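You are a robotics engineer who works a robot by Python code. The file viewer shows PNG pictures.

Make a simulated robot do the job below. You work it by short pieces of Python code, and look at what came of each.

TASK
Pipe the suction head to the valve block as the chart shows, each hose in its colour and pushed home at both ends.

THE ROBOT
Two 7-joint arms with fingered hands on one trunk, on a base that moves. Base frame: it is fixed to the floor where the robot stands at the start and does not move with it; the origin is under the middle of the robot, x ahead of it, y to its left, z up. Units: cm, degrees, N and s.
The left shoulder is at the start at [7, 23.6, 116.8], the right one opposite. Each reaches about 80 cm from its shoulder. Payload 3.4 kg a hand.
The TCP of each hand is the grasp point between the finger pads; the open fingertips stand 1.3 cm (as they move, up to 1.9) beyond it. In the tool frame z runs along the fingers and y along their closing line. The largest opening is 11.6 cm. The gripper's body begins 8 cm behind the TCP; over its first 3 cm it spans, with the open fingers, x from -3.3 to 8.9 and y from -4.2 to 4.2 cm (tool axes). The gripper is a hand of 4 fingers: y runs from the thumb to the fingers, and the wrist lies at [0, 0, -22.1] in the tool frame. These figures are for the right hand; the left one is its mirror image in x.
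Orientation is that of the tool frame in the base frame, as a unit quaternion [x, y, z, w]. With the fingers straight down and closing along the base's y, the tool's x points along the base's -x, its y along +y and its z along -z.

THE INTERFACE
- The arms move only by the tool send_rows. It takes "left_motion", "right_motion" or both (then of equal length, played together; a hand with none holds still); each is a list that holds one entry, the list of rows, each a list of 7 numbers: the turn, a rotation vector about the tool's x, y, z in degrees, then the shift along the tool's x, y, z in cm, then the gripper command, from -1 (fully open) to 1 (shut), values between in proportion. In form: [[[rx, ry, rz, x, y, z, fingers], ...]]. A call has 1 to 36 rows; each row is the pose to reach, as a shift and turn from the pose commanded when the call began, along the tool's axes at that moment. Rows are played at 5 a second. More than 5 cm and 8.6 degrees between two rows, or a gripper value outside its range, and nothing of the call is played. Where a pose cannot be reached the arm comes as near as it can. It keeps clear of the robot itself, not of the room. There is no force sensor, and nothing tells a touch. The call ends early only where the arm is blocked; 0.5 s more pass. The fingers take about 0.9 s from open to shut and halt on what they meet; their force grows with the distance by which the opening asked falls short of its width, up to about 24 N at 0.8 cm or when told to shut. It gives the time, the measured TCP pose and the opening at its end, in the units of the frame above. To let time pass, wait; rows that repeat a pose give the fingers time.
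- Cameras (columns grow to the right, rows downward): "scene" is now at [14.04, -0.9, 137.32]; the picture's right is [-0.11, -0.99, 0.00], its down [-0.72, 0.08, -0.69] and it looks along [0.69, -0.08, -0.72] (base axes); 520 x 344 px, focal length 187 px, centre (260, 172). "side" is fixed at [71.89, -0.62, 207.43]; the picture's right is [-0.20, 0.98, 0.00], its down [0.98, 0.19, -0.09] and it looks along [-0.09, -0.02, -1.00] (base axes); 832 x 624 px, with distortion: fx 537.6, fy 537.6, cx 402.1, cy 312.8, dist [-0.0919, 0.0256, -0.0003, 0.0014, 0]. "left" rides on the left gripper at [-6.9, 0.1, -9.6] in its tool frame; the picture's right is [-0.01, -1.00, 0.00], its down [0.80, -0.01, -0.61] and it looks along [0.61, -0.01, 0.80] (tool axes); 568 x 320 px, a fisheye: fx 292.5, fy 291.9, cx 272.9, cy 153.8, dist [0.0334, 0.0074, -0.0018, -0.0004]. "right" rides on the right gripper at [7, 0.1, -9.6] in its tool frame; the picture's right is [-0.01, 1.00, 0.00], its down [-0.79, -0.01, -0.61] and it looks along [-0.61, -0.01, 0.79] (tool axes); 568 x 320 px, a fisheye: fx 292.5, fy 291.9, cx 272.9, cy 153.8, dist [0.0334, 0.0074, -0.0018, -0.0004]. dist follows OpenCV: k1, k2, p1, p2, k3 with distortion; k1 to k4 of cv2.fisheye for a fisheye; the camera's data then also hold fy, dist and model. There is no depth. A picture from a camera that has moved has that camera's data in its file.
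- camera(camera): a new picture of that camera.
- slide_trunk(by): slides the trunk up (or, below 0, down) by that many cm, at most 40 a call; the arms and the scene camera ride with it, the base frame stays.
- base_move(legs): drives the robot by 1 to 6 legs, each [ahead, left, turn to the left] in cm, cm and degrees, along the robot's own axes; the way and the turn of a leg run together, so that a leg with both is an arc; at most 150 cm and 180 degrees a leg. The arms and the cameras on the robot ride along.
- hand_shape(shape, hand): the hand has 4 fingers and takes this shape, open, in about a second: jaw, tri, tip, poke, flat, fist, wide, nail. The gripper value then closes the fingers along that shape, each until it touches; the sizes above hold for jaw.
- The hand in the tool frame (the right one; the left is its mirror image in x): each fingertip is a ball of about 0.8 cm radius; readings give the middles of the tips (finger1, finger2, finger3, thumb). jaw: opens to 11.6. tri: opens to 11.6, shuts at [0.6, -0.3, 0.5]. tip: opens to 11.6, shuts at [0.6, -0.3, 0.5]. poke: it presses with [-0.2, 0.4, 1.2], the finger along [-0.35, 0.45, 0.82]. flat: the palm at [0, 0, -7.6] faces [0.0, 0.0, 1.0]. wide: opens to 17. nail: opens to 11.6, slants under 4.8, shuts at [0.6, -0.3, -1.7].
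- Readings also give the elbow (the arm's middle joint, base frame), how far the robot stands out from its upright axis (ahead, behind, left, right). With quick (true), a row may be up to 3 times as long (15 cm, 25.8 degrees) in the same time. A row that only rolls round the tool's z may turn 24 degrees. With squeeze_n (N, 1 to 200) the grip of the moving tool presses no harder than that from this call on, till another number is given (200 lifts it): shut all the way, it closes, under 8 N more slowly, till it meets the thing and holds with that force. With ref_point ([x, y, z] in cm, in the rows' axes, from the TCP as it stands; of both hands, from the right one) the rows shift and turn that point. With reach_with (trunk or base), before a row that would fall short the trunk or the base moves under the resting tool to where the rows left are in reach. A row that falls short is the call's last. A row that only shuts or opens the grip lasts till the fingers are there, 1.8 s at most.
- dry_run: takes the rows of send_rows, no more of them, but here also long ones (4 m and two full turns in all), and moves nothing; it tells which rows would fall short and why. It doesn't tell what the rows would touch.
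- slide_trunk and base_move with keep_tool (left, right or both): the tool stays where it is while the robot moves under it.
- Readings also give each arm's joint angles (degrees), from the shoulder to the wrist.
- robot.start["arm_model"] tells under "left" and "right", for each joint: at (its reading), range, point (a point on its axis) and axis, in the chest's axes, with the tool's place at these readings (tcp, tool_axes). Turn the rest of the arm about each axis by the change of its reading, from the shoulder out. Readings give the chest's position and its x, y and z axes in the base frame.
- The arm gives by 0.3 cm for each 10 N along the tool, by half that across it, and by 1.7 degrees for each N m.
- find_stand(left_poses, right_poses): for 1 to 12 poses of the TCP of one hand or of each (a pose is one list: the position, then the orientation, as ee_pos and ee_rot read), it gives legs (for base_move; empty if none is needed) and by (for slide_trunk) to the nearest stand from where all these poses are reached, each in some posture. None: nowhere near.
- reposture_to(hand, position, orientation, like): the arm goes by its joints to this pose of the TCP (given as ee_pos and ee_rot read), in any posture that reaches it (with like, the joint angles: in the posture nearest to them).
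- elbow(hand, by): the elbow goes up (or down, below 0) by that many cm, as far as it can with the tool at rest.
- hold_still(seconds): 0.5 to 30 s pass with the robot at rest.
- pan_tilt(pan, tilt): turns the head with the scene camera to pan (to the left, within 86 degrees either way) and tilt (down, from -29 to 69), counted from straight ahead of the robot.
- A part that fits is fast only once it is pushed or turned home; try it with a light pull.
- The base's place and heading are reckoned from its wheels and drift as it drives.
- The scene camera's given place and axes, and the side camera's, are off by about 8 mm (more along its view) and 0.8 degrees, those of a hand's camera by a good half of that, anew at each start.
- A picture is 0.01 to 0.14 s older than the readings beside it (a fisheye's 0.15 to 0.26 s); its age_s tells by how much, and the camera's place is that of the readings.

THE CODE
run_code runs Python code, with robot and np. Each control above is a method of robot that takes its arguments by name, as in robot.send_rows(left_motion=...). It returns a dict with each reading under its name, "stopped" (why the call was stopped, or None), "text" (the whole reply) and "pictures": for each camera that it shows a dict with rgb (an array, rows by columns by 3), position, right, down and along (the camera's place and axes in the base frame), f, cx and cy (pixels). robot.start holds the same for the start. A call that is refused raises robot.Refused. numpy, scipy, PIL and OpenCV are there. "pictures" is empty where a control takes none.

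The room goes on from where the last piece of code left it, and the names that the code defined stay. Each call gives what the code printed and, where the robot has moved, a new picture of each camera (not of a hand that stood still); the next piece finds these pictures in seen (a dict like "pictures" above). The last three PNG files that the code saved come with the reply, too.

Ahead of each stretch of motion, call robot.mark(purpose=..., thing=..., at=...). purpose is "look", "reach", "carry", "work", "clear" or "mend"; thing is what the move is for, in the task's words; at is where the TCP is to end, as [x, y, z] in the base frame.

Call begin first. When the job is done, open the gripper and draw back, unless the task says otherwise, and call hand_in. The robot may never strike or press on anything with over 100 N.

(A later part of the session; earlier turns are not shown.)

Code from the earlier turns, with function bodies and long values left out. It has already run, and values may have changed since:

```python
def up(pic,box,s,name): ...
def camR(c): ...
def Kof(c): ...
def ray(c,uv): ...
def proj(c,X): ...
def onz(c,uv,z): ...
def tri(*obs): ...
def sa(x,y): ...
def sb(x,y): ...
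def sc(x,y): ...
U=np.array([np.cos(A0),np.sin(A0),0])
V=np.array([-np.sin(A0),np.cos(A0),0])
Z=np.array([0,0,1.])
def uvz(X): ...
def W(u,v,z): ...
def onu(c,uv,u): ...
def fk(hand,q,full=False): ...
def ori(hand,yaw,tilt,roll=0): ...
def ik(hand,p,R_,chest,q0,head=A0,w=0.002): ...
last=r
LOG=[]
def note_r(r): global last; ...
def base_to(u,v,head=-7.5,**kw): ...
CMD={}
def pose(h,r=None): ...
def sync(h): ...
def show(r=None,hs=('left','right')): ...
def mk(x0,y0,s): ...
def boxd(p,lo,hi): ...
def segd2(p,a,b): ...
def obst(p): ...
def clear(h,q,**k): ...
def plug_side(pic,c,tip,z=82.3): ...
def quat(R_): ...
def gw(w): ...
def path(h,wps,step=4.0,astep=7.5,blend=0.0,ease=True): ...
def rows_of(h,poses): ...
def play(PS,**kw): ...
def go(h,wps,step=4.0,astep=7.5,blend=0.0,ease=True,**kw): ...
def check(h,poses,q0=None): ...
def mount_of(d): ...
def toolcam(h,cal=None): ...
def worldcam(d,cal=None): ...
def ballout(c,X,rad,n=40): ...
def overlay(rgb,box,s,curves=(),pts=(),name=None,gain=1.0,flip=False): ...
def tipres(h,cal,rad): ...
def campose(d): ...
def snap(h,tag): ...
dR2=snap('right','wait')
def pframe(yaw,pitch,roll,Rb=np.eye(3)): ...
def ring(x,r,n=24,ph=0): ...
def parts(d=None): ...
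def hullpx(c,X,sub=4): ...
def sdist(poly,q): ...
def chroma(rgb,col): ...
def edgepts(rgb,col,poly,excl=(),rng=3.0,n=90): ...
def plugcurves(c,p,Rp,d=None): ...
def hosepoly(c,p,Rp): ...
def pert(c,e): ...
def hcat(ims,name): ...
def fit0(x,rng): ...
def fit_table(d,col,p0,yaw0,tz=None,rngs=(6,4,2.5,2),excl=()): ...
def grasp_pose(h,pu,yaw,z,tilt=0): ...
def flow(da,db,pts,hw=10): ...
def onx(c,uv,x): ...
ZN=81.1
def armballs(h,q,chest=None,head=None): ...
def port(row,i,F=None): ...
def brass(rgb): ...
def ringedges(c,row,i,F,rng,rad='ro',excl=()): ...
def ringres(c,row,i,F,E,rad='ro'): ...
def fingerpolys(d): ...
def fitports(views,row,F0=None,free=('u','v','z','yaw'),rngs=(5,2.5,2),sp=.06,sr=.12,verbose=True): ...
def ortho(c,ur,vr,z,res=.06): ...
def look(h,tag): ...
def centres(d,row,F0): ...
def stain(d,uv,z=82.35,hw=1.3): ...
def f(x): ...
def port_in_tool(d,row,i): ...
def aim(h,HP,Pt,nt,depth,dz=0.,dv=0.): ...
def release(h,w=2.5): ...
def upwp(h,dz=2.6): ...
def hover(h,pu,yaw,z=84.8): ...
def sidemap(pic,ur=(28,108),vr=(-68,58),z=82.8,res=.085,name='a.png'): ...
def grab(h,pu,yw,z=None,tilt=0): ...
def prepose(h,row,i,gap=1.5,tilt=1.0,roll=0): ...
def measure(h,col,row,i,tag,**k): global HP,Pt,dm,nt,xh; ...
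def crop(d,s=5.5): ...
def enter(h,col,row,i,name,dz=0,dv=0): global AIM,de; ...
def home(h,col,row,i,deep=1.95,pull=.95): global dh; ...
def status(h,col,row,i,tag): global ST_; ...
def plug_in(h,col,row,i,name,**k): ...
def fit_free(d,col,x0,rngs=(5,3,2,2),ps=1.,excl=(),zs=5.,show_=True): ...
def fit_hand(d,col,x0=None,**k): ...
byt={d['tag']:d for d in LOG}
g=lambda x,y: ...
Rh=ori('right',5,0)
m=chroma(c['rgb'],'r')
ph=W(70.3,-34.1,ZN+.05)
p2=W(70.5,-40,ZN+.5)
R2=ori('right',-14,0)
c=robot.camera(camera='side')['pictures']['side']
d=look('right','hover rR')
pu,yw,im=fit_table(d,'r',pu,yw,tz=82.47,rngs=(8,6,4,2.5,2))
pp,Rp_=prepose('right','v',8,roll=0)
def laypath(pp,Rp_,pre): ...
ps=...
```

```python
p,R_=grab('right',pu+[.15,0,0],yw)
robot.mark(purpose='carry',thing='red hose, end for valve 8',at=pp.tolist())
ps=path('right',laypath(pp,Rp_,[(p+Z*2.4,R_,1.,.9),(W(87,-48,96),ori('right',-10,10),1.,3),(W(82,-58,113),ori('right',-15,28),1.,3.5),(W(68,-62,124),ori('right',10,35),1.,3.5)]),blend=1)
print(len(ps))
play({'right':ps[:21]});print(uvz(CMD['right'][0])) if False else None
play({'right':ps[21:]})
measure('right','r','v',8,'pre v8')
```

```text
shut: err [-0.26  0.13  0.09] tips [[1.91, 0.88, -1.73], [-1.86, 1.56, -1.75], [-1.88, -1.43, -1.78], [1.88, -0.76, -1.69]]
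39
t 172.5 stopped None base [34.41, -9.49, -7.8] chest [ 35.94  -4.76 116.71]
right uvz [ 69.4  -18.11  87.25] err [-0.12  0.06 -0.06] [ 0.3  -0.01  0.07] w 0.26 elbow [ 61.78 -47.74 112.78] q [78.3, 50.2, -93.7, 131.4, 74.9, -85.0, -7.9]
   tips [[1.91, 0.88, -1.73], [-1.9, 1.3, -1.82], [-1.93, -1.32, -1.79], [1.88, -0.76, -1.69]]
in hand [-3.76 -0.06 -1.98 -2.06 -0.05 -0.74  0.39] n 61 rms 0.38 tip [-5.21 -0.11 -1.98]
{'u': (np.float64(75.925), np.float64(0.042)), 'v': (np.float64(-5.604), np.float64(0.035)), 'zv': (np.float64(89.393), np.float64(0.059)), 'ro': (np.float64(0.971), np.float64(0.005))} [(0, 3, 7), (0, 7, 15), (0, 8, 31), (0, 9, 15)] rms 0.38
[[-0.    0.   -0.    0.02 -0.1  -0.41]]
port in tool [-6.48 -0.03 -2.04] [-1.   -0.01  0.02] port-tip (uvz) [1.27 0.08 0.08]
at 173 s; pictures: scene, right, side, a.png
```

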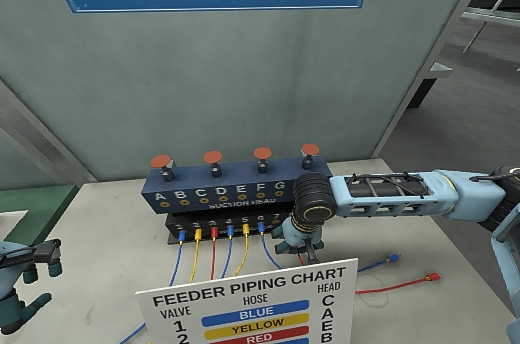

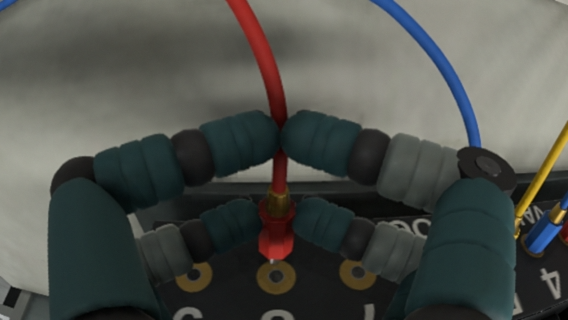

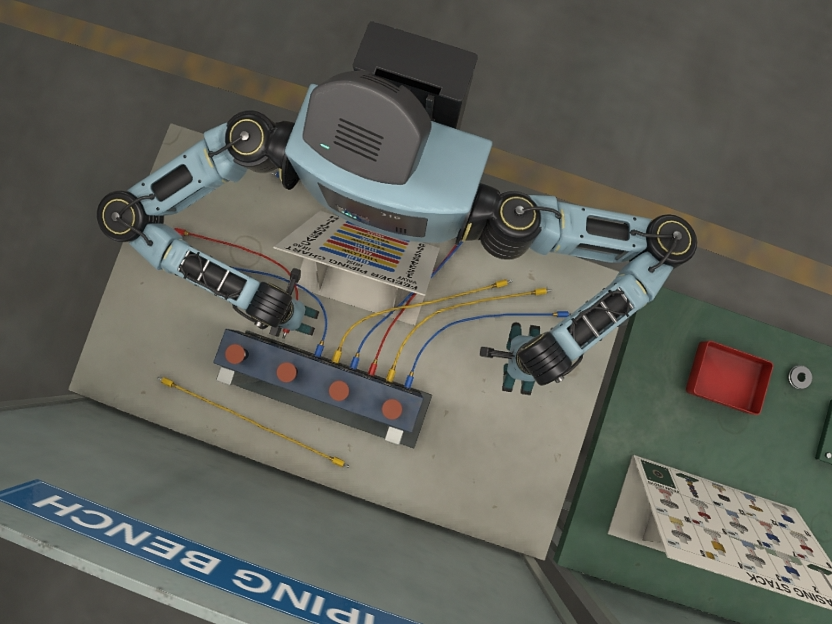

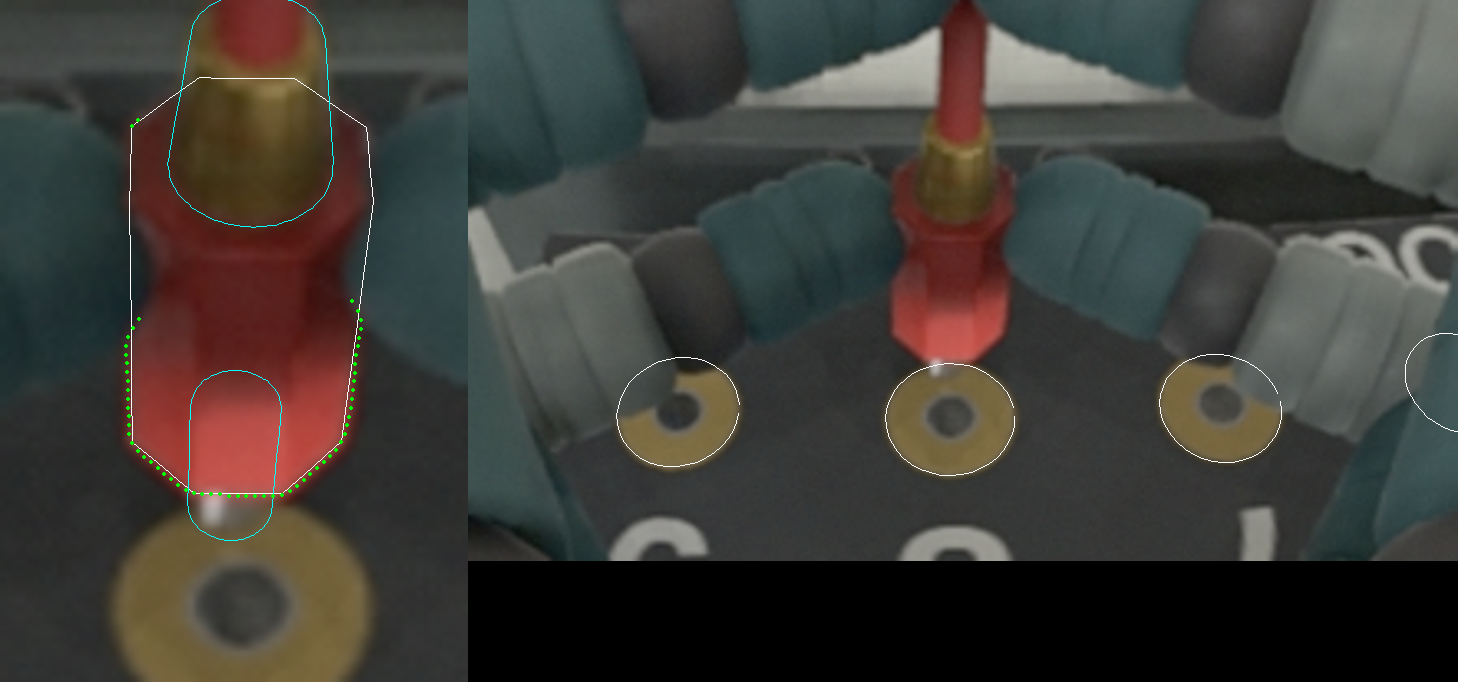

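```python
plug_in('right','r','v',8,'red hose into valve port 8',dz=-.02)
```

```text
enter front [-3.8  -0.04 -2.  ] yaw/pitch [-2.14  0.55] port [-4.82 -0.07 -1.91] gap 1.03 shift 0.04 [(8, 17)] err [-0.23 -0.02 -0.11]
pressed err [-0.57 -0.06 -0.06]
pulled front [-3.87 -0.04 -1.98] yaw/pitch [-1.08  0.09] port [0. 0. 0.] gap -3.87 shift 0.12 need at least one array to concatenate err [ 0.16  0.06 -0.1 ]
at 178 s; pictures: scene, right, side, a.png
```

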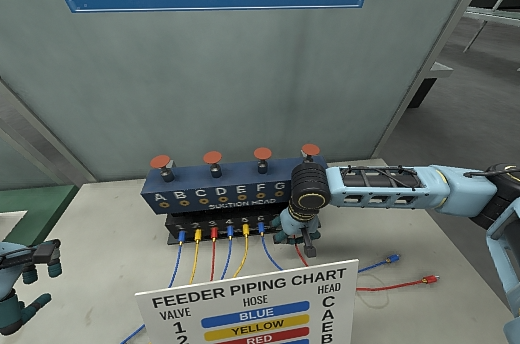

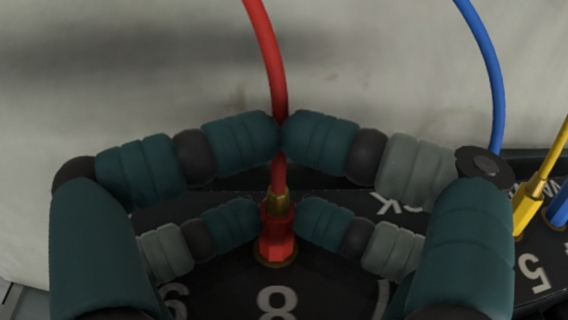

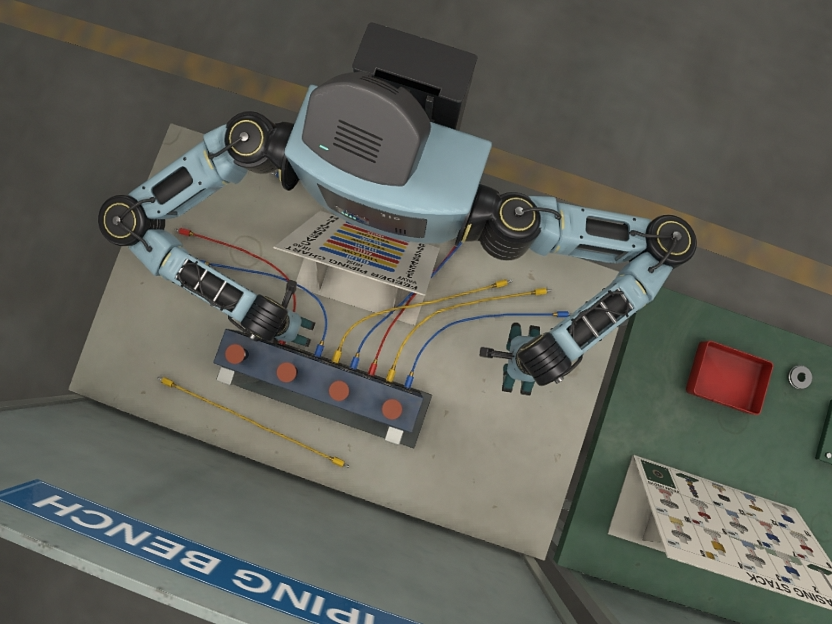

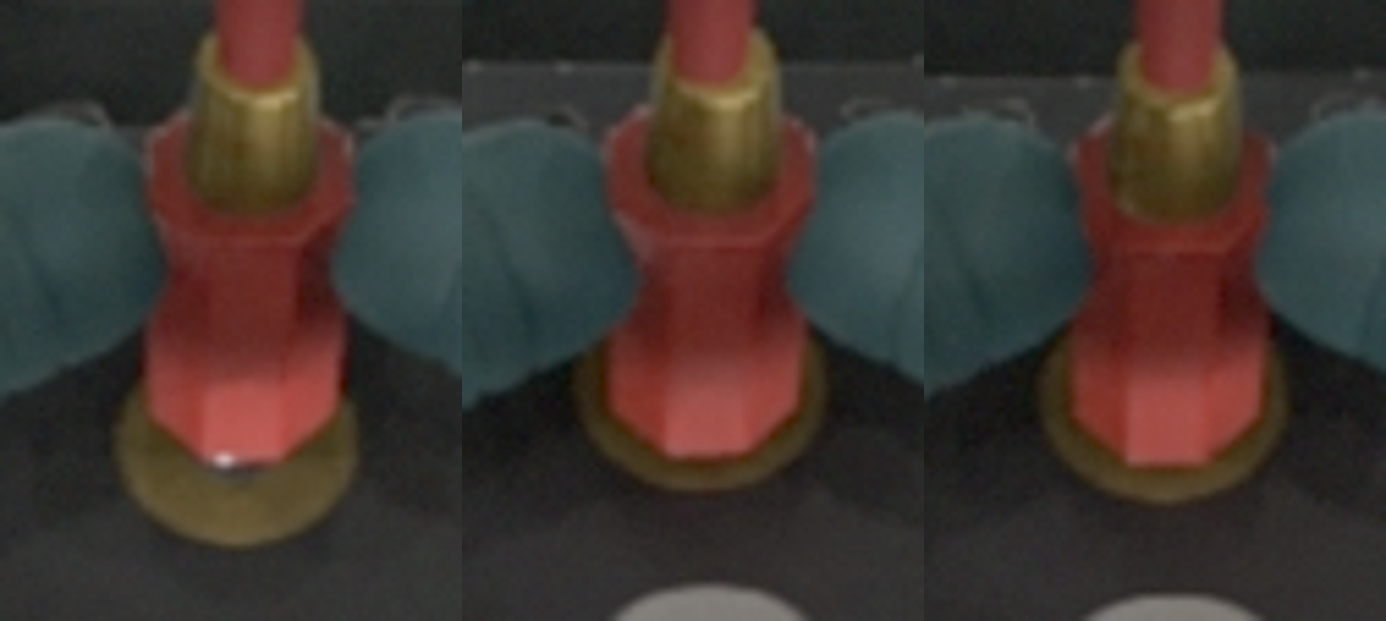

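```python
byt={d['tag']:d for d in LOG}
q=uvz(onz(worldcam(byt['hover rR']),(262,263),83.15))
pu,yw,im=fit_table(byt['hover rR'],'y',q[:2],-92,tz=82.47)
robot.mark(purpose='clear',thing='red hose at valve 8',at=W(70,-26,91).tolist())
release('right')
robot.mark(purpose='reach',thing='yellow hose plug',at=grasp_pose('right',pu,yw,ZN)[0].tolist())
ps=path('right',[upwp('right'),(W(70,-25,91.5),ori('right',0,1)),(W(71,-36,91),ori('right',-18,0)),(W(83,-41,89),ori('right',-60,0)),hover('right',pu,yw,85)],blend=.6,astep=8)
check('right',ps[3:]);play({'right':ps})
d=look('right','hover yB');show(hs=['right'])
pu,yw,im=fit_table(d,'y',pu,yw,tz=82.47,rngs=(8,6,4,2.5,2));im.save('a.png')
pp,Rp_=prepose('right','v',7,roll=0)
wp=[(W(93,-50,96),ori('right',-80,8),1.,3.5),(W(88,-58,113),ori('right',-50,22),1.,3.8),(W(76,-58,126),ori('right',-20,33),1.,3.8),(W(60,-52,127),ori('right',10,35),1.,3.5),(W(58,-47,121.5),ori('right',18,33),1.,2.5),(W(62,-40,118),ori('right',18,25),1.,3.2),(W(67,-32,110),ori('right',13,12),1.,3.5),(W(69.3,-24,99),ori('right',6,2),1.,3.5),(pp+Z*4-V*2.5-U*.2,Rp_,1.,3),(pp+Z*1.5-U*.1,Rp_,1.,2),(pp,Rp_,1.,1.5)]
ps=path('right',wp,blend=1);check('right',ps)
print(robot.dry_run(right_motion=[rows_of('right',ps[::2][:36])])['text'][:300])
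```

```text
plug [ 93.34 -43.66  83.15] yaw -95.6 roll 8.8 n 74 rms 0.14
n 14 ikerr 0.0 worst [((0.6, 'valve', 'pin'), [70.2, -25.1, 91.3]), ((1.2, 'valve', 'knuckle'), [70.7, -33.0, 91.1])] qend [ 78.  42. -88.  57.  86. -80.  20.]
t 183.5 stopped None base [34.41, -9.49, -7.8] chest [ 36.    -4.89 116.96]
right uvz [ 93.53 -40.09  84.81] err [-0.17 -0.12 -0.19] [ 0.   -0.16  0.06] w 2.5 elbow [ 63.78 -45.61 112.53] q [78.0, 43.8, -87.7, 59.7, 85.6, -80.2, 21.4]
   tips [[1.86, 2.1, -1.81], [-1.89, 2.08, -1.72], [-1.91, -2.13, -1.8], [1.89, -2.08, -1.7]]
plug [ 93.49 -43.45  83.15] yaw -95.6 roll 0.2 n 73 rms 0.13
n 40 ikerr 0.01 worst [((1.3, 'valve', 'pin'), [69.5, -14.0, 87.3]), ((1.3, 'valve', 'pin'), [69.5, -14.0, 88.1])] qend [ 68.  40. -85. 126.  71. -93.  -5.]
every row is in reach
right fingertips at the last pose, as now bent (base frame): [[65.3, -20.5, 89.7], [69.1, -21.0, 89.7], [68.5, -25.2, 89.8], [64.8, -24.7, 89.7]]
at 183 s; pictures: scene, right, side, a.png
```

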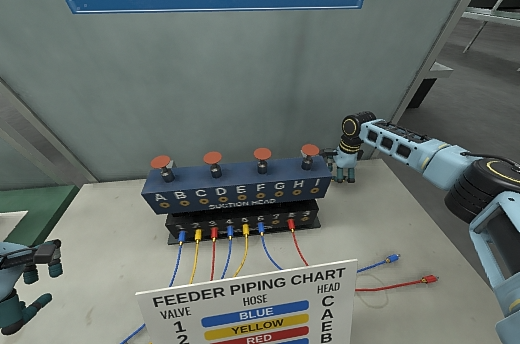

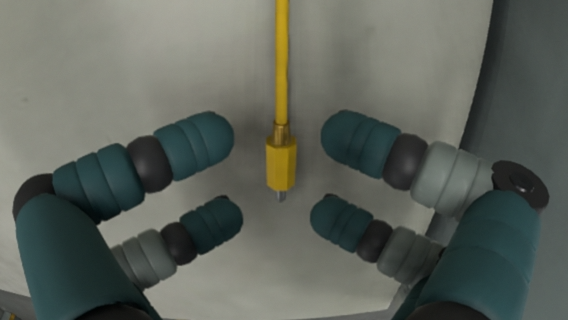

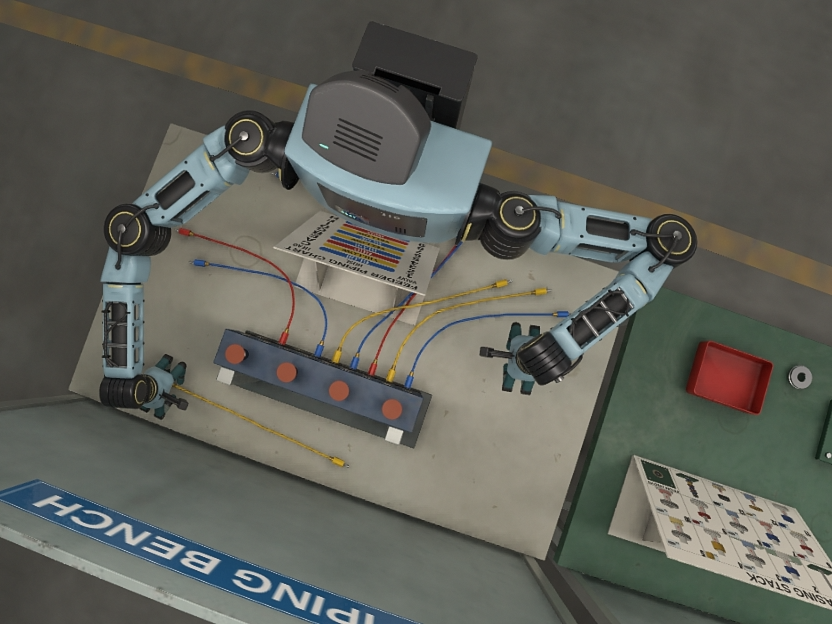

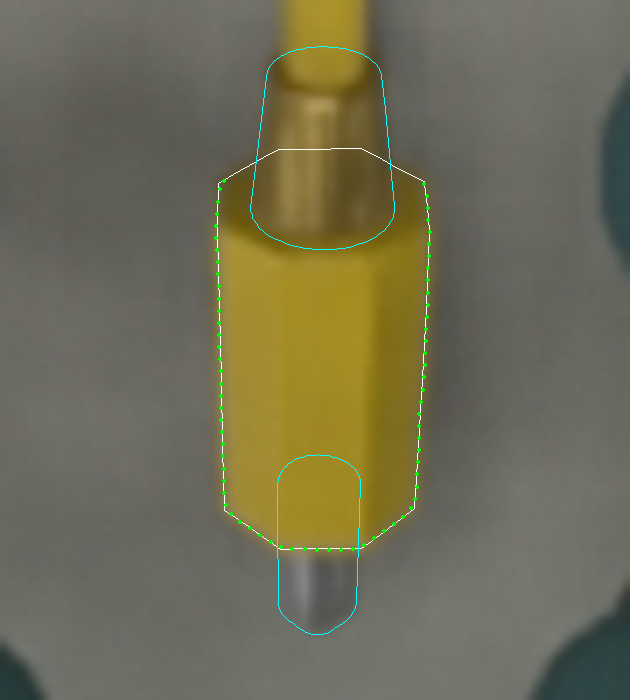

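```python
p,R_=grab('right',pu+[.12,.05,0],yw)
robot.mark(purpose='carry',thing='yellow hose, end for valve 7',at=pp.tolist())
ps=path('right',[(p+Z*2.4,R_,1.,.9)]+wp,blend=1);print(len(ps))
k=int(np.argmin([np.linalg.norm(a[0]-W(60,-52,127)) for a in ps]))+1
play({'right':ps[:k]});play({'right':ps[k:]})
measure('right','y','v',7,'pre v7')
```

```text
shut: err [-0.11 -0.05  0.  ] tips [[1.94, 0.87, -1.66], [-1.86, 1.37, -1.84], [-1.91, -1.53, -1.75], [1.87, -0.78, -1.74]]
43
t 197.8 stopped None base [34.41, -9.49, -7.8] chest [ 35.9   -4.85 116.67]
right uvz [ 69.37 -13.84  87.29] err [-0.18  0.12 -0.02] [-0.05  0.08  0.07] w 0.28 elbow [ 62.82 -43.66 105.67] q [59.4, 38.8, -75.9, 127.2, 66.6, -99.0, -6.4]
   tips [[1.88, 0.78, -1.72], [-1.85, 1.15, -1.79], [-1.96, -1.36, -1.87], [1.82, -0.67, -1.79]]
in hand [-3.74 -0.16 -1.98 -2.53  0.04  0.25  0.32] n 63 rms 0.46 tip [-5.19 -0.22 -1.98]
{'u': (np.float64(75.891), np.float64(0.044)), 'v': (np.float64(-5.514), np.float64(0.041)), 'zv': (np.float64(89.398), np.float64(0.061)), 'ro': (np.float64(0.978), np.float64(0.005))} [(0, 3, 9), (0, 7, 32), (0, 8, 14)] rms 0.19
[[-0.    0.   -0.   -0.01  0.07  0.07]]
port in tool [-6.53 -0.05 -2.1 ] [-1.   -0.    0.02] port-tip (uvz) [1.34 0.16 0.14]
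at 198 s; pictures: scene, right, side, a.png
```

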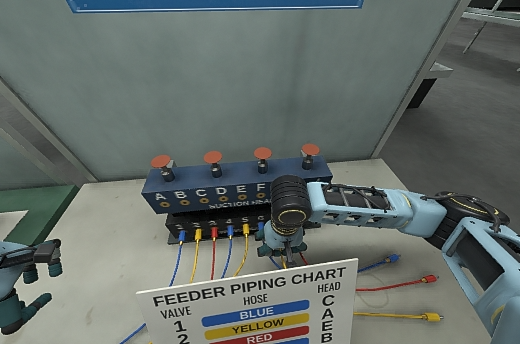

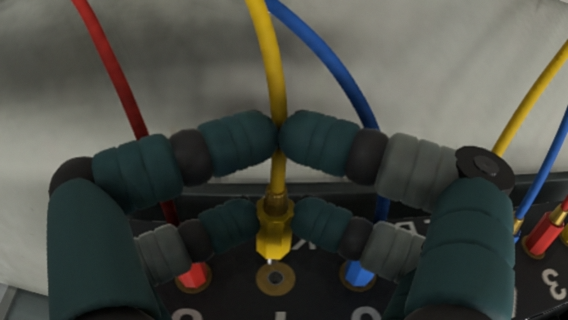

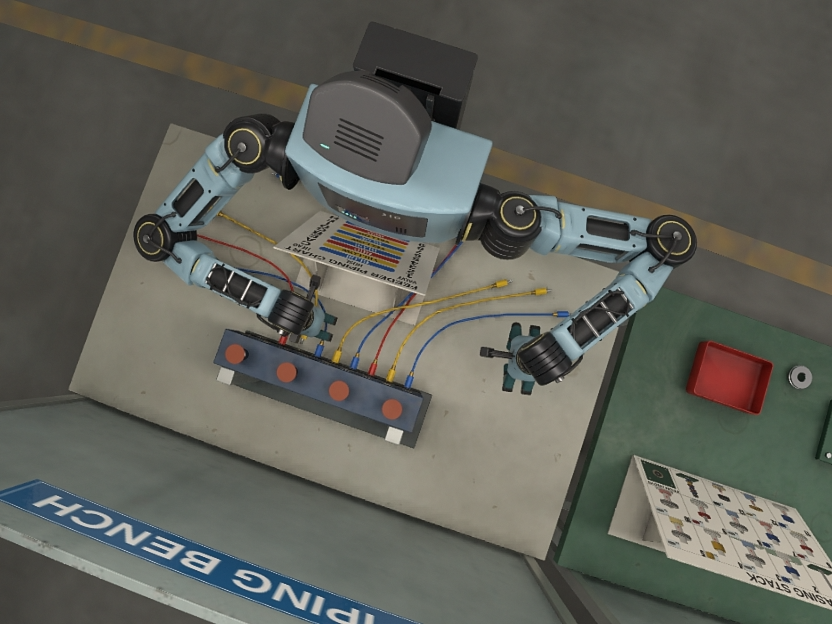

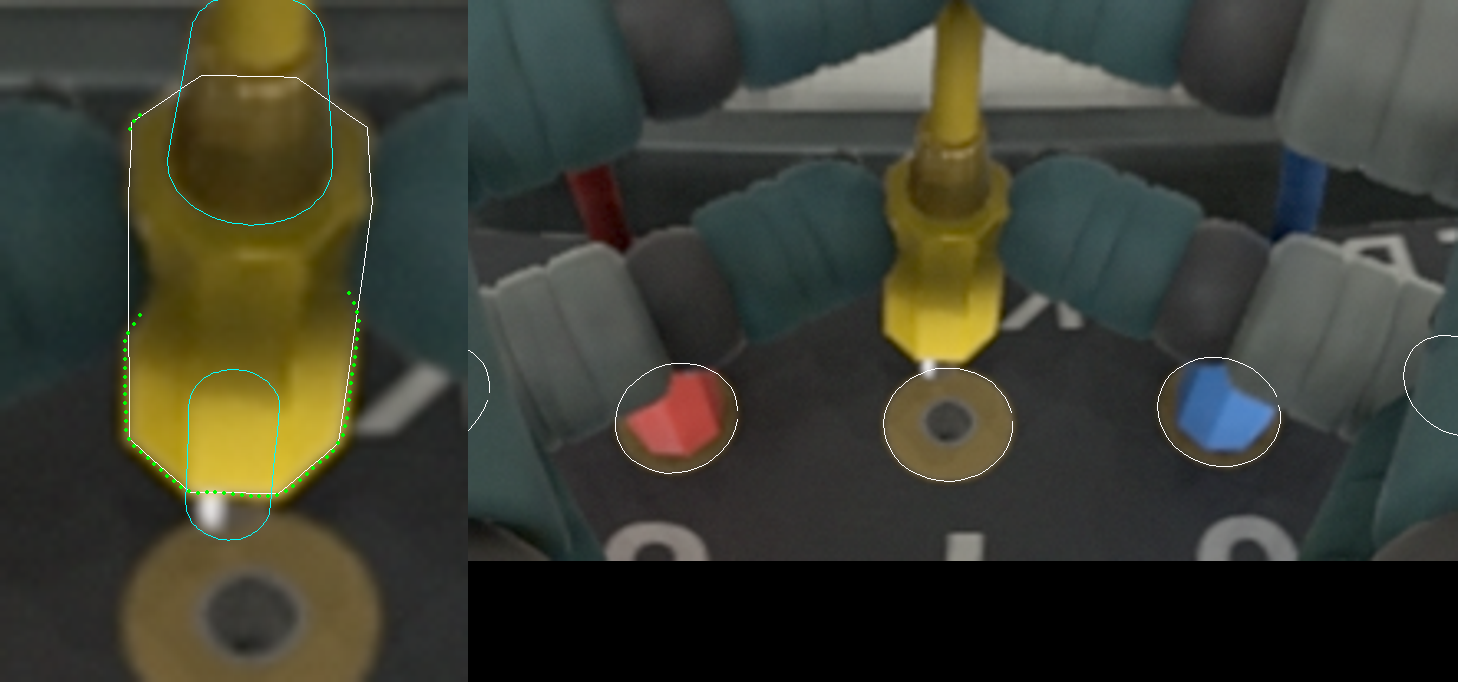

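```python
enter('right','y','v',7,'yellow hose into valve port 7',dz=-.02)
```

```text
enter front [-3.73 -0.13 -1.99] yaw/pitch [-2.13  0.3 ] port [-4.6  -0.18 -1.94] gap 0.87 shift 0.03 [(3, 22), (7, 13)] err [-0.15 -0.03 -0.1 ]
at 200 s; pictures: scene, right, side, a.png
```

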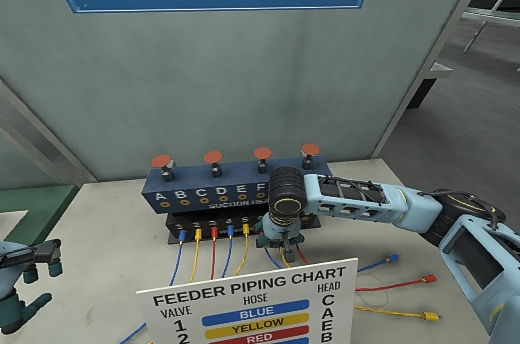

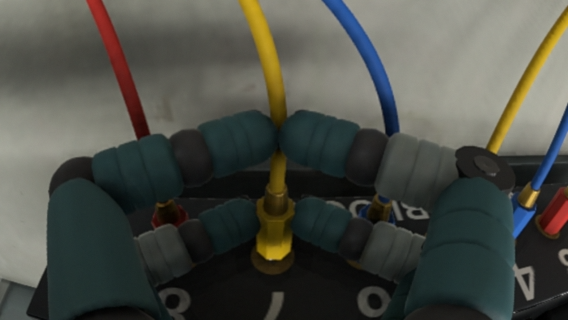

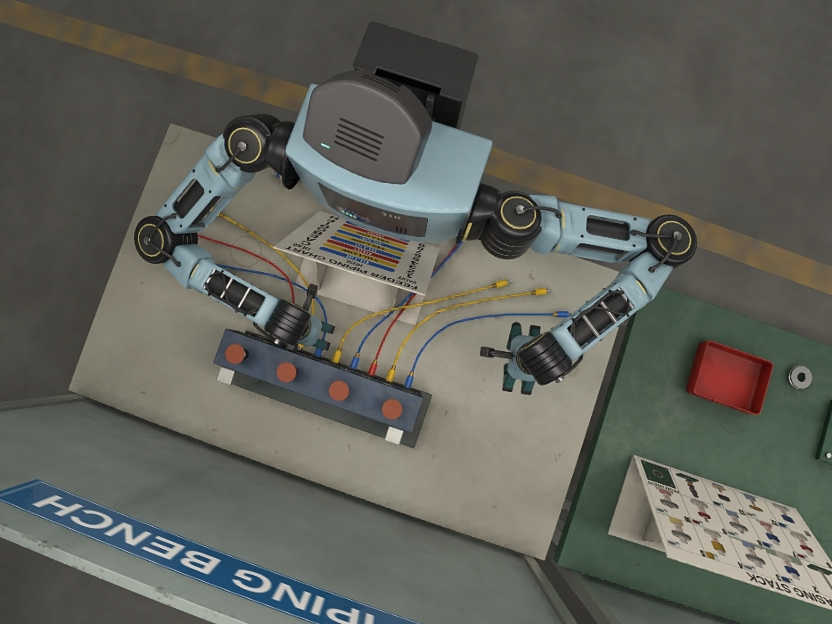

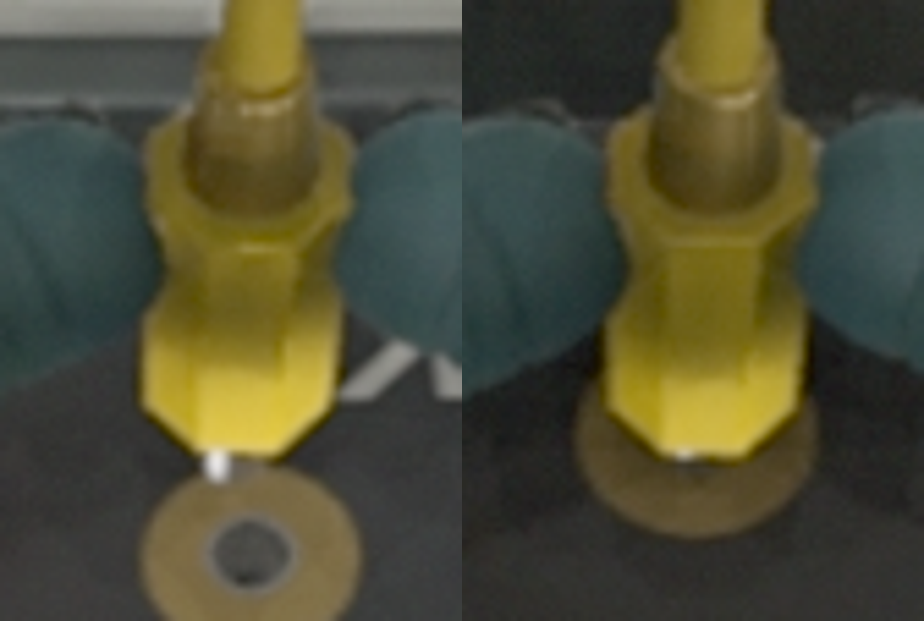

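```python
home('right','y','v',7)
```

```text
pressed err [-0.61  0.08 -0.03]
pulled front [-3.85 -0.1  -1.99] yaw/pitch [-0.85  0.17] port [-3.84  0.08 -1.64] gap -0.01 shift 0.12 [(3, 16), (7, 6)] err [ 0.21 -0.1   0.  ]
at 203 s; pictures: scene, right, side, a.png
```

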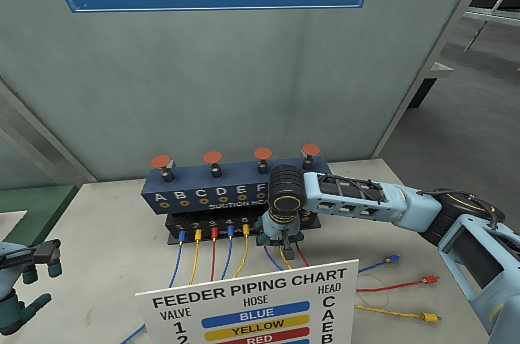

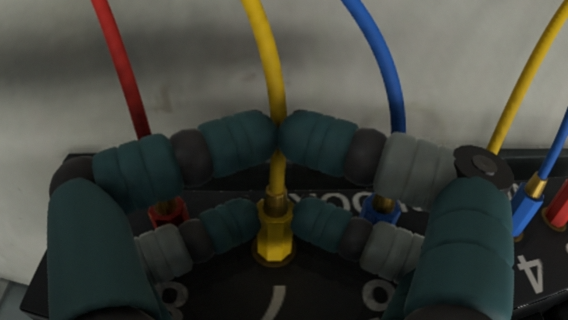

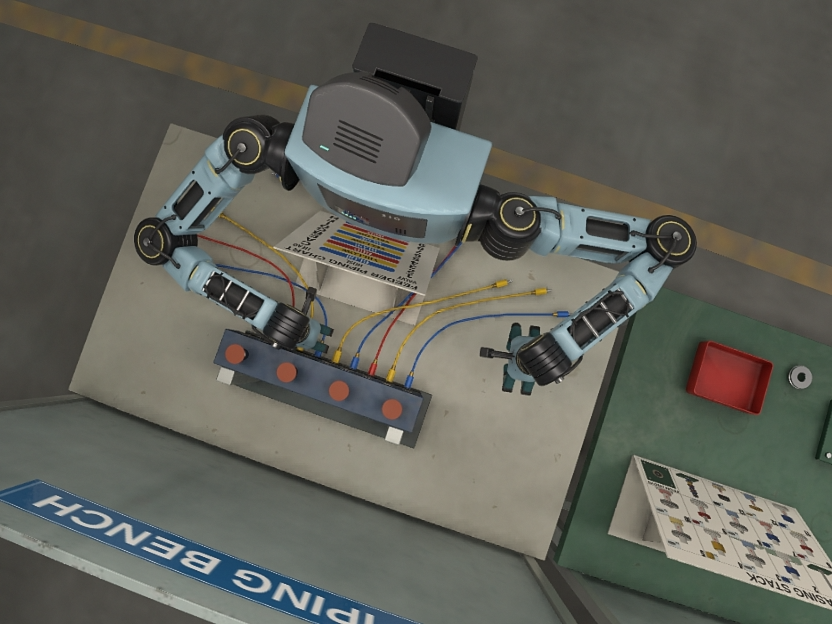

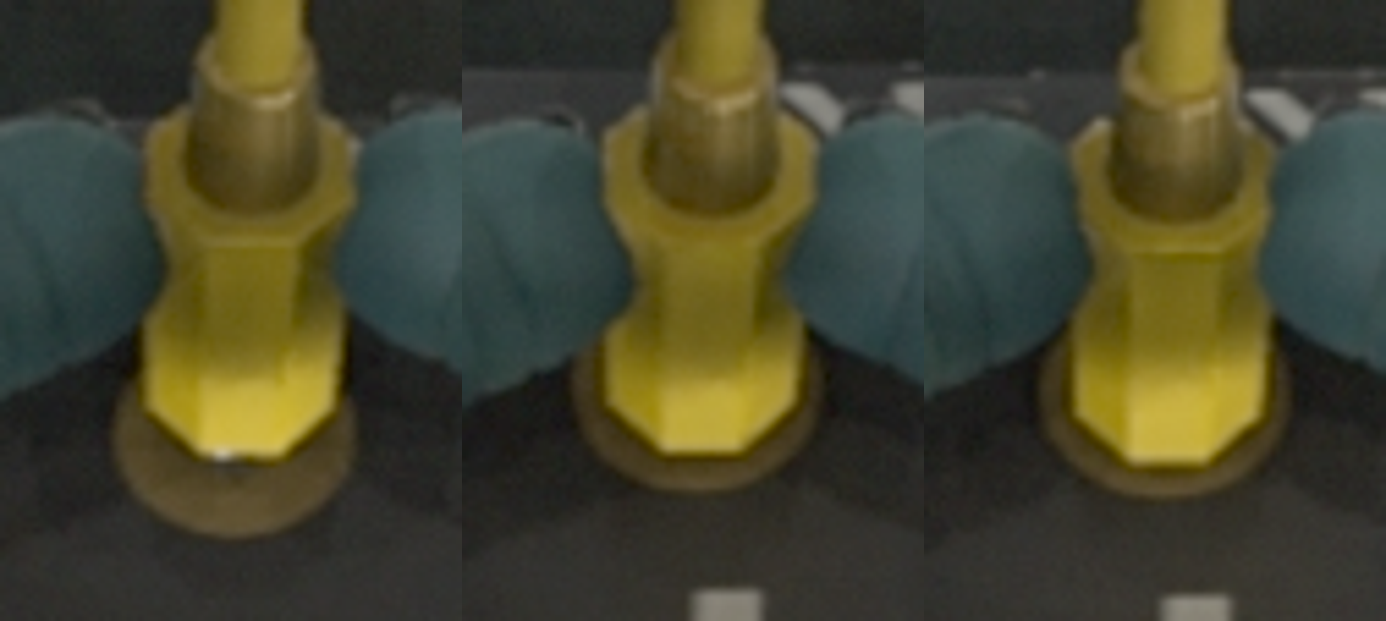

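```python
robot.mark(purpose='clear',thing='yellow hose at valve 7',at=W(70,-24,92).tolist())
p,R_=CMD['right'];p=p+U*.3
play({'right':[(p,R_,gw(1.85)),(p,R_,gw(1.85))]})
robot.mark(purpose='reach',thing='blue hose in front of the chart',at=W(39,-30,ZN).tolist())
ps=path('right',[(p+Z*1.2,R_,None,.7),(p+Z*3-U*1,R_,gw(2.6),1.6),(W(70,-22,93),ori('right',0,1)),(W(69,-33,96),ori('right',-20,0)),(W(62,-38,94),ori('right',-80,0))],blend=.5,astep=8)
check('right',ps[4:]);play({'right':ps})
r=base_to(22.5,-4.9,last['robot x, y, heading'][2]);show()
c=robot.camera(camera='side')['pictures']['side'];sidemap(c,(24,80),(-64,54),res=.08)
sidemap(c,(26,52),(0,30),res=.03,name='b.png')
```

```text
n 13 ikerr 1.14 worst [((0.4, 'valve', 'pin'), [70.4, -19.0, 92.1]), ((0.9, 'valve', 'pin'), [70.0, -22.7, 93.2])] qend [ 52. 107. -57. 144.  95. -80.  29.]
!! None time_s: 207.0
left_ee_pos: [66.36, 21.73, 97.89]
left_ee_rot: [0.693, 0.721, -0.002, -0.001]
left_gripper_width: 2.58
left_shape: nail
left_fingertips: [[-1.89, 2.11, -1.66], [1.89, 2.01, -1.81], [1.89, -2.18, -1.7], [-1.95, -2.1, -1.71]]
left_joint angles: [102.9, 108.5, -93.3, 143.7, 95.0, -98.6, 45.6]
left_elbow: [42.88, 40.16, 115.22]
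right_ee_pos: [59.52, -44.28, 94.74]
right_ee_rot: [0.531, 0.848, 0.002, -0.004]
right_gripper_width: 2.59
right_shape: nail
right_fingertips: [[1.89, 2.1, -1.65], [-1.84, 2.04, -1.68], [-1.86, -2.09, -1.76], [1.89, -2.13, -1.74]]
right_joint angles: [55.8, 9
t 207.0 stopped None base [34.41, -9.49, -7.8] chest [ 35.74  -4.79 116.69]
right uvz [ 64.79 -36.13  94.74] err [2.79 1.87 0.74] [ 0.46  0.24 23.39] w 2.59 elbow [ 41.35 -56.06 119.24] q [55.8, 99.5, -56.8, 143.8, 92.9, -85.2, 12.2]
   tips [[1.89, 2.1, -1.65], [-1.84, 2.04, -1.68], [-1.86, -2.09, -1.76], [1.89, -2.13, -1.74]]
Traceback (most recent call last):
  File "code71", line 7, in <module>
    check('right',ps[4:]);play({'right':ps})
                          ~~~~^^^^^^^^^^^^^^
  File "code11", line 37, in play
    raise RuntimeError('stopped')
RuntimeError: stopped
at 207 s; pictures: scene, right, side
```

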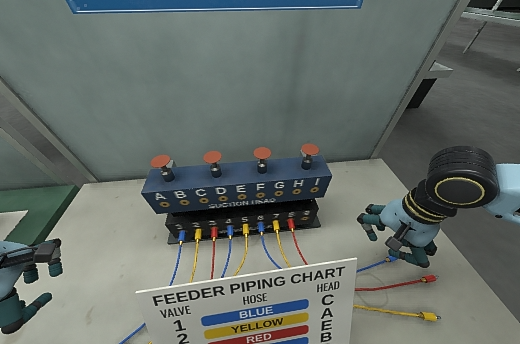

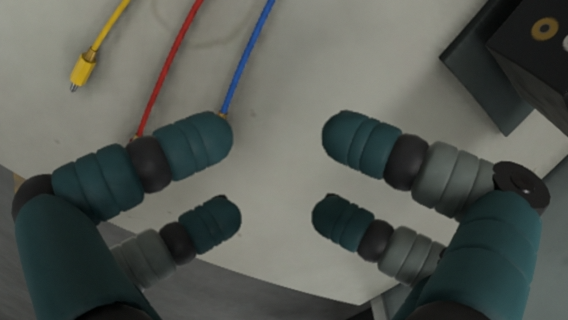

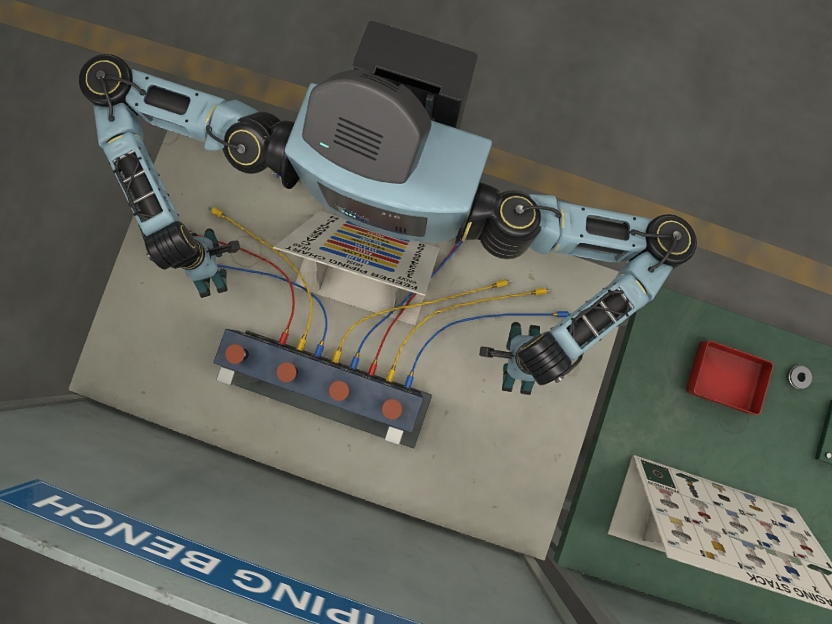

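```python
print(last['text'][-700:])
r=base_to(22.5,-4.9,last['robot x, y, heading'][2]);show()
c=robot.camera(camera='side')['pictures']['side'];sidemap(c,(24,80),(-64,54),res=.08)
sidemap(c,(26,52),(0,30),res=.03,name='b.png')
```

```text
ht_fingertips: [[1.89, 2.1, -1.65], [-1.84, 2.04, -1.68], [-1.86, -2.09, -1.76], [1.89, -2.13, -1.74]]
right_joint angles: [55.8, 99.5, -56.8, 143.8, 92.9, -85.2, 12.2]
right_elbow: [33.68, -60.98, 119.24]
right hand out of reach, approached as far as the arm can: row 14 (row 14: joint 4 at its end (1 is at the shoulder); short by 0.7 cm and 4.0 degrees)
right joints allow a turn about the tool's z of: [160.0, -180.0]
trunk travel left (down, up): [-67.5, 26.5]
robot x, y, heading: [34.41, -9.49, -7.8]
stands out: [37.0, 26.3, 56.9, 57.8]
chest position: [34.81, -9.41, 116.69]
chest axes: [[0.991, -0.1339, -0.001], [0.1339, 0.991, -0.0001], [0.001, -0.0001, 1.0]]
head pan, tilt: [-6.4, 46.3]
t 208.7 stopped None base [21.73, -7.51, -7.8] chest [ 22.92  -4.93 116.82]
left uvz [50.32 30.11 97.83] err [0. 0. 0.] [0. 0. 0.] w 2.58 elbow [ 24.66  45.19 115.04] q [102.9, 108.5, -93.3, 143.8, 95.0, -98.6, 45.6]
   tips [[-1.89, 2.11, -1.66], [1.89, 2.01, -1.81], [1.89, -2.18, -1.7], [-1.95, -2.1, -1.71]]
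right uvz [ 51.95 -36.26  94.73] err [0. 0. 0.] [0. 0. 0.] w 2.59 elbow [ 28.91 -55.94 119.24] q [55.8, 99.5, -56.8, 143.8, 92.9, -85.3, 12.1]
   tips [[1.89, 2.1, -1.65], [-1.84, 2.04, -1.68], [-1.86, -2.09, -1.76], [1.89, -2.13, -1.74]]
at 209 s; pictures: scene, right, left, side, a.png, b.png
```

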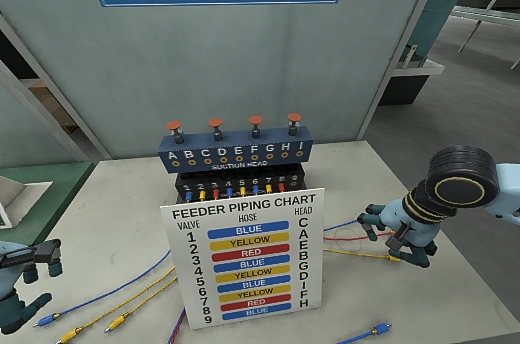

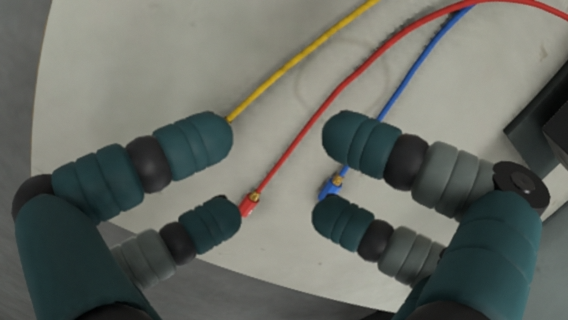

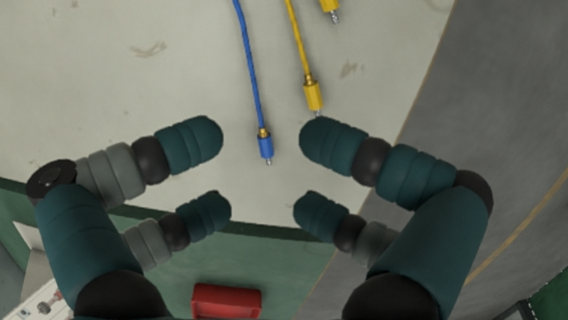

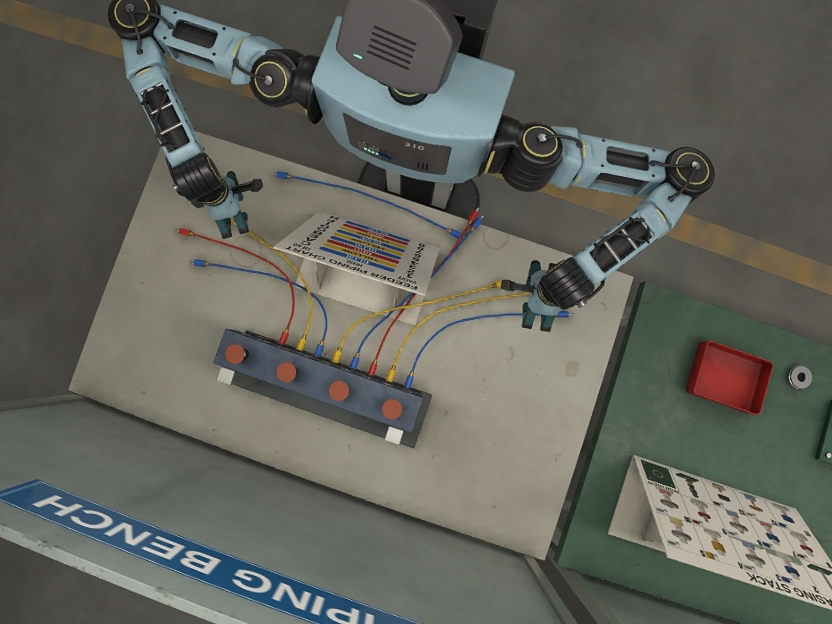

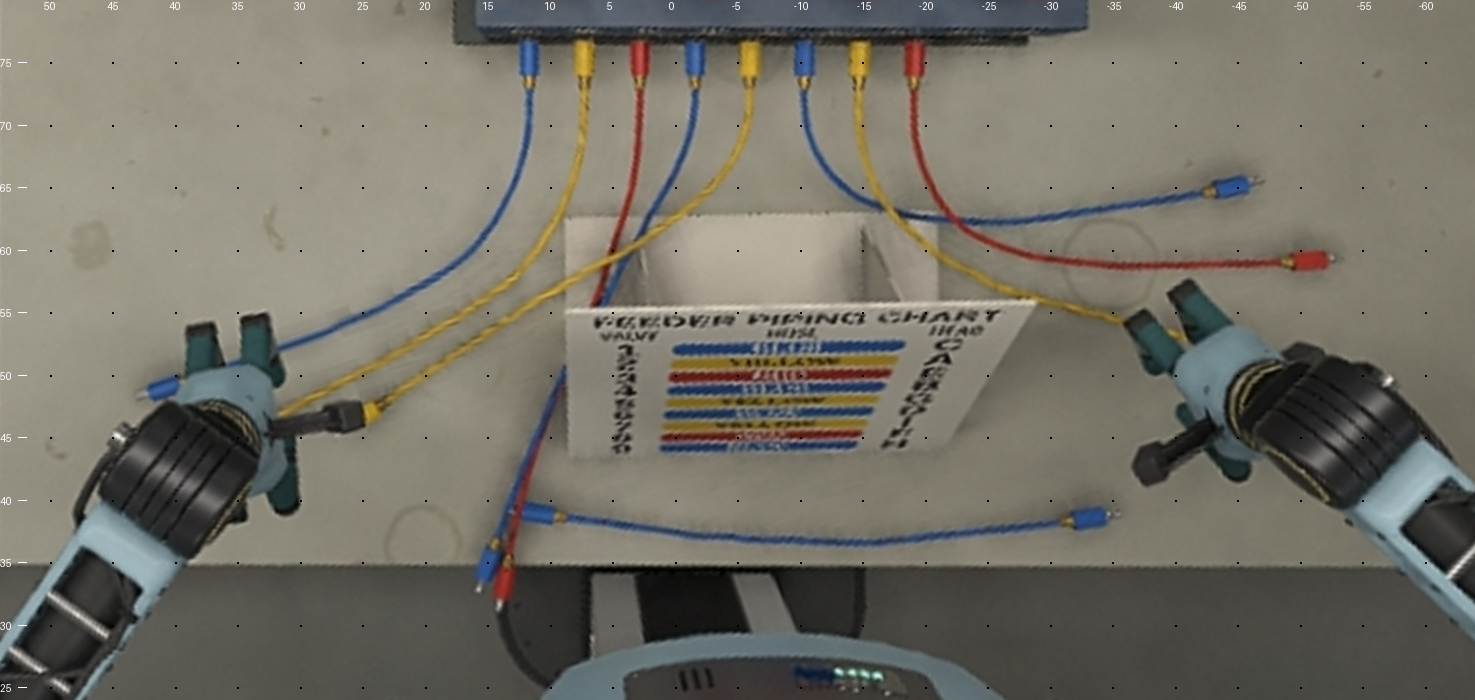

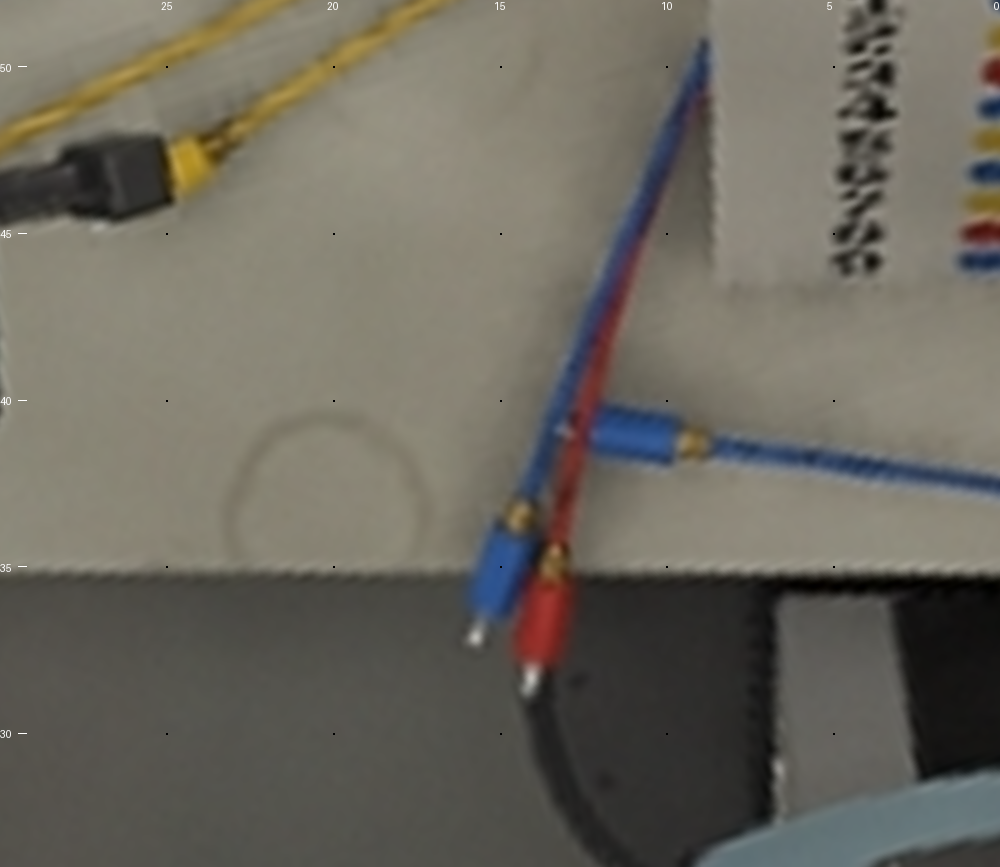

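```python
_check=check
def check(h,poses,q0=None):
    q=np.array(last[h+'_joint angles'] if q0 is None else q0,float);ch=np.array(last['chest position']);hd=np.radians(last['robot x, y, heading'][2]);worst=[];em=0
    for p,R_,g_ in poses:
        q,e,el=ik(h,p,R_,ch,q,hd);em=max(em,e);worst.append((clear(h,q)[0],uvz(p).round(1).tolist()))
    print('n',len(poses),'ikerr',round(em,2),'worst',sorted(worst)[:2],'qend',q.round(0),'elbow',el)
    if em>.1: raise RuntimeError('out of reach')
pu,yw=np.array([59.1,-52.3,83]),-88
robot.mark(purpose='reach',thing='red hose of valve 8, free plug',at=grasp_pose('right',pu,yw,ZN)[0].tolist())
r=note_r(robot.slide_trunk(by=13,keep_tool='both'));sync('left');sync('right');show()
ps=path('right',[hover('right',pu,yw,85.3)]);check('right',ps);play({'right':ps})
d=look('right','hover 8');show(hs=['right'])
pu,yw,im=fit_table(d,'r',pu,yw,tz=82.47,rngs=(10,8,6,4,2.5,2));im.save('a.png')
```

```text
t 211.2 stopped None base [21.73, -7.51, -7.8] chest [ 23.14  -4.95 129.77]
left uvz [50.46 30.09 97.8 ] err [0. 0. 0.] [0. 0. 0.] w 2.58 elbow [ 25.78  45.71 128.62] q [89.7, 105.1, -113.2, 139.9, 71.9, -75.1, 47.0]
   tips [[-1.89, 2.11, -1.66], [1.89, 2.01, -1.81], [1.89, -2.18, -1.7], [-1.95, -2.1, -1.71]]
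right uvz [ 52.13 -36.24  94.67] err [0. 0. 0.] [0. 0. 0.] w 2.59 elbow [ 32.05 -56.06 128.57] q [44.2, 90.8, -74.3, 136.6, 67.9, -69.3, 16.2]
   tips [[1.89, 2.1, -1.65], [-1.84, 2.04, -1.68], [-1.86, -2.09, -1.76], [1.89, -2.13, -1.74]]
n 6 ikerr 0.0 worst [((9.5, 'chart', 'cam'), [52.8, -37.5, 93.7]), ((10.4, 'chart', 'cam'), [54.2, -39.9, 91.9])] qend [ 41.  81. -77.  99.  75. -57.  20.] elbow [ 34.77 -55.22 124.76]
t 214.3 stopped None base [21.73, -7.51, -7.8] chest [ 23.17  -4.99 129.75]
right uvz [ 58.96 -48.38  85.43] err [-0.01  0.22  0.13] [-0.24 -0.1   0.07] w 2.59 elbow [ 34.47 -55.27 125.13] q [39.5, 81.5, -75.7, 100.5, 74.6, -56.4, 20.4]
   tips [[1.89, 2.1, -1.65], [-1.84, 2.04, -1.68], [-1.86, -2.09, -1.76], [1.89, -2.13, -1.74]]
plug [ 58.8  -52.36  83.17] yaw -86.9 roll -17.3 n 72 rms 0.25
at 214 s; pictures: scene, right, side, a.png
```

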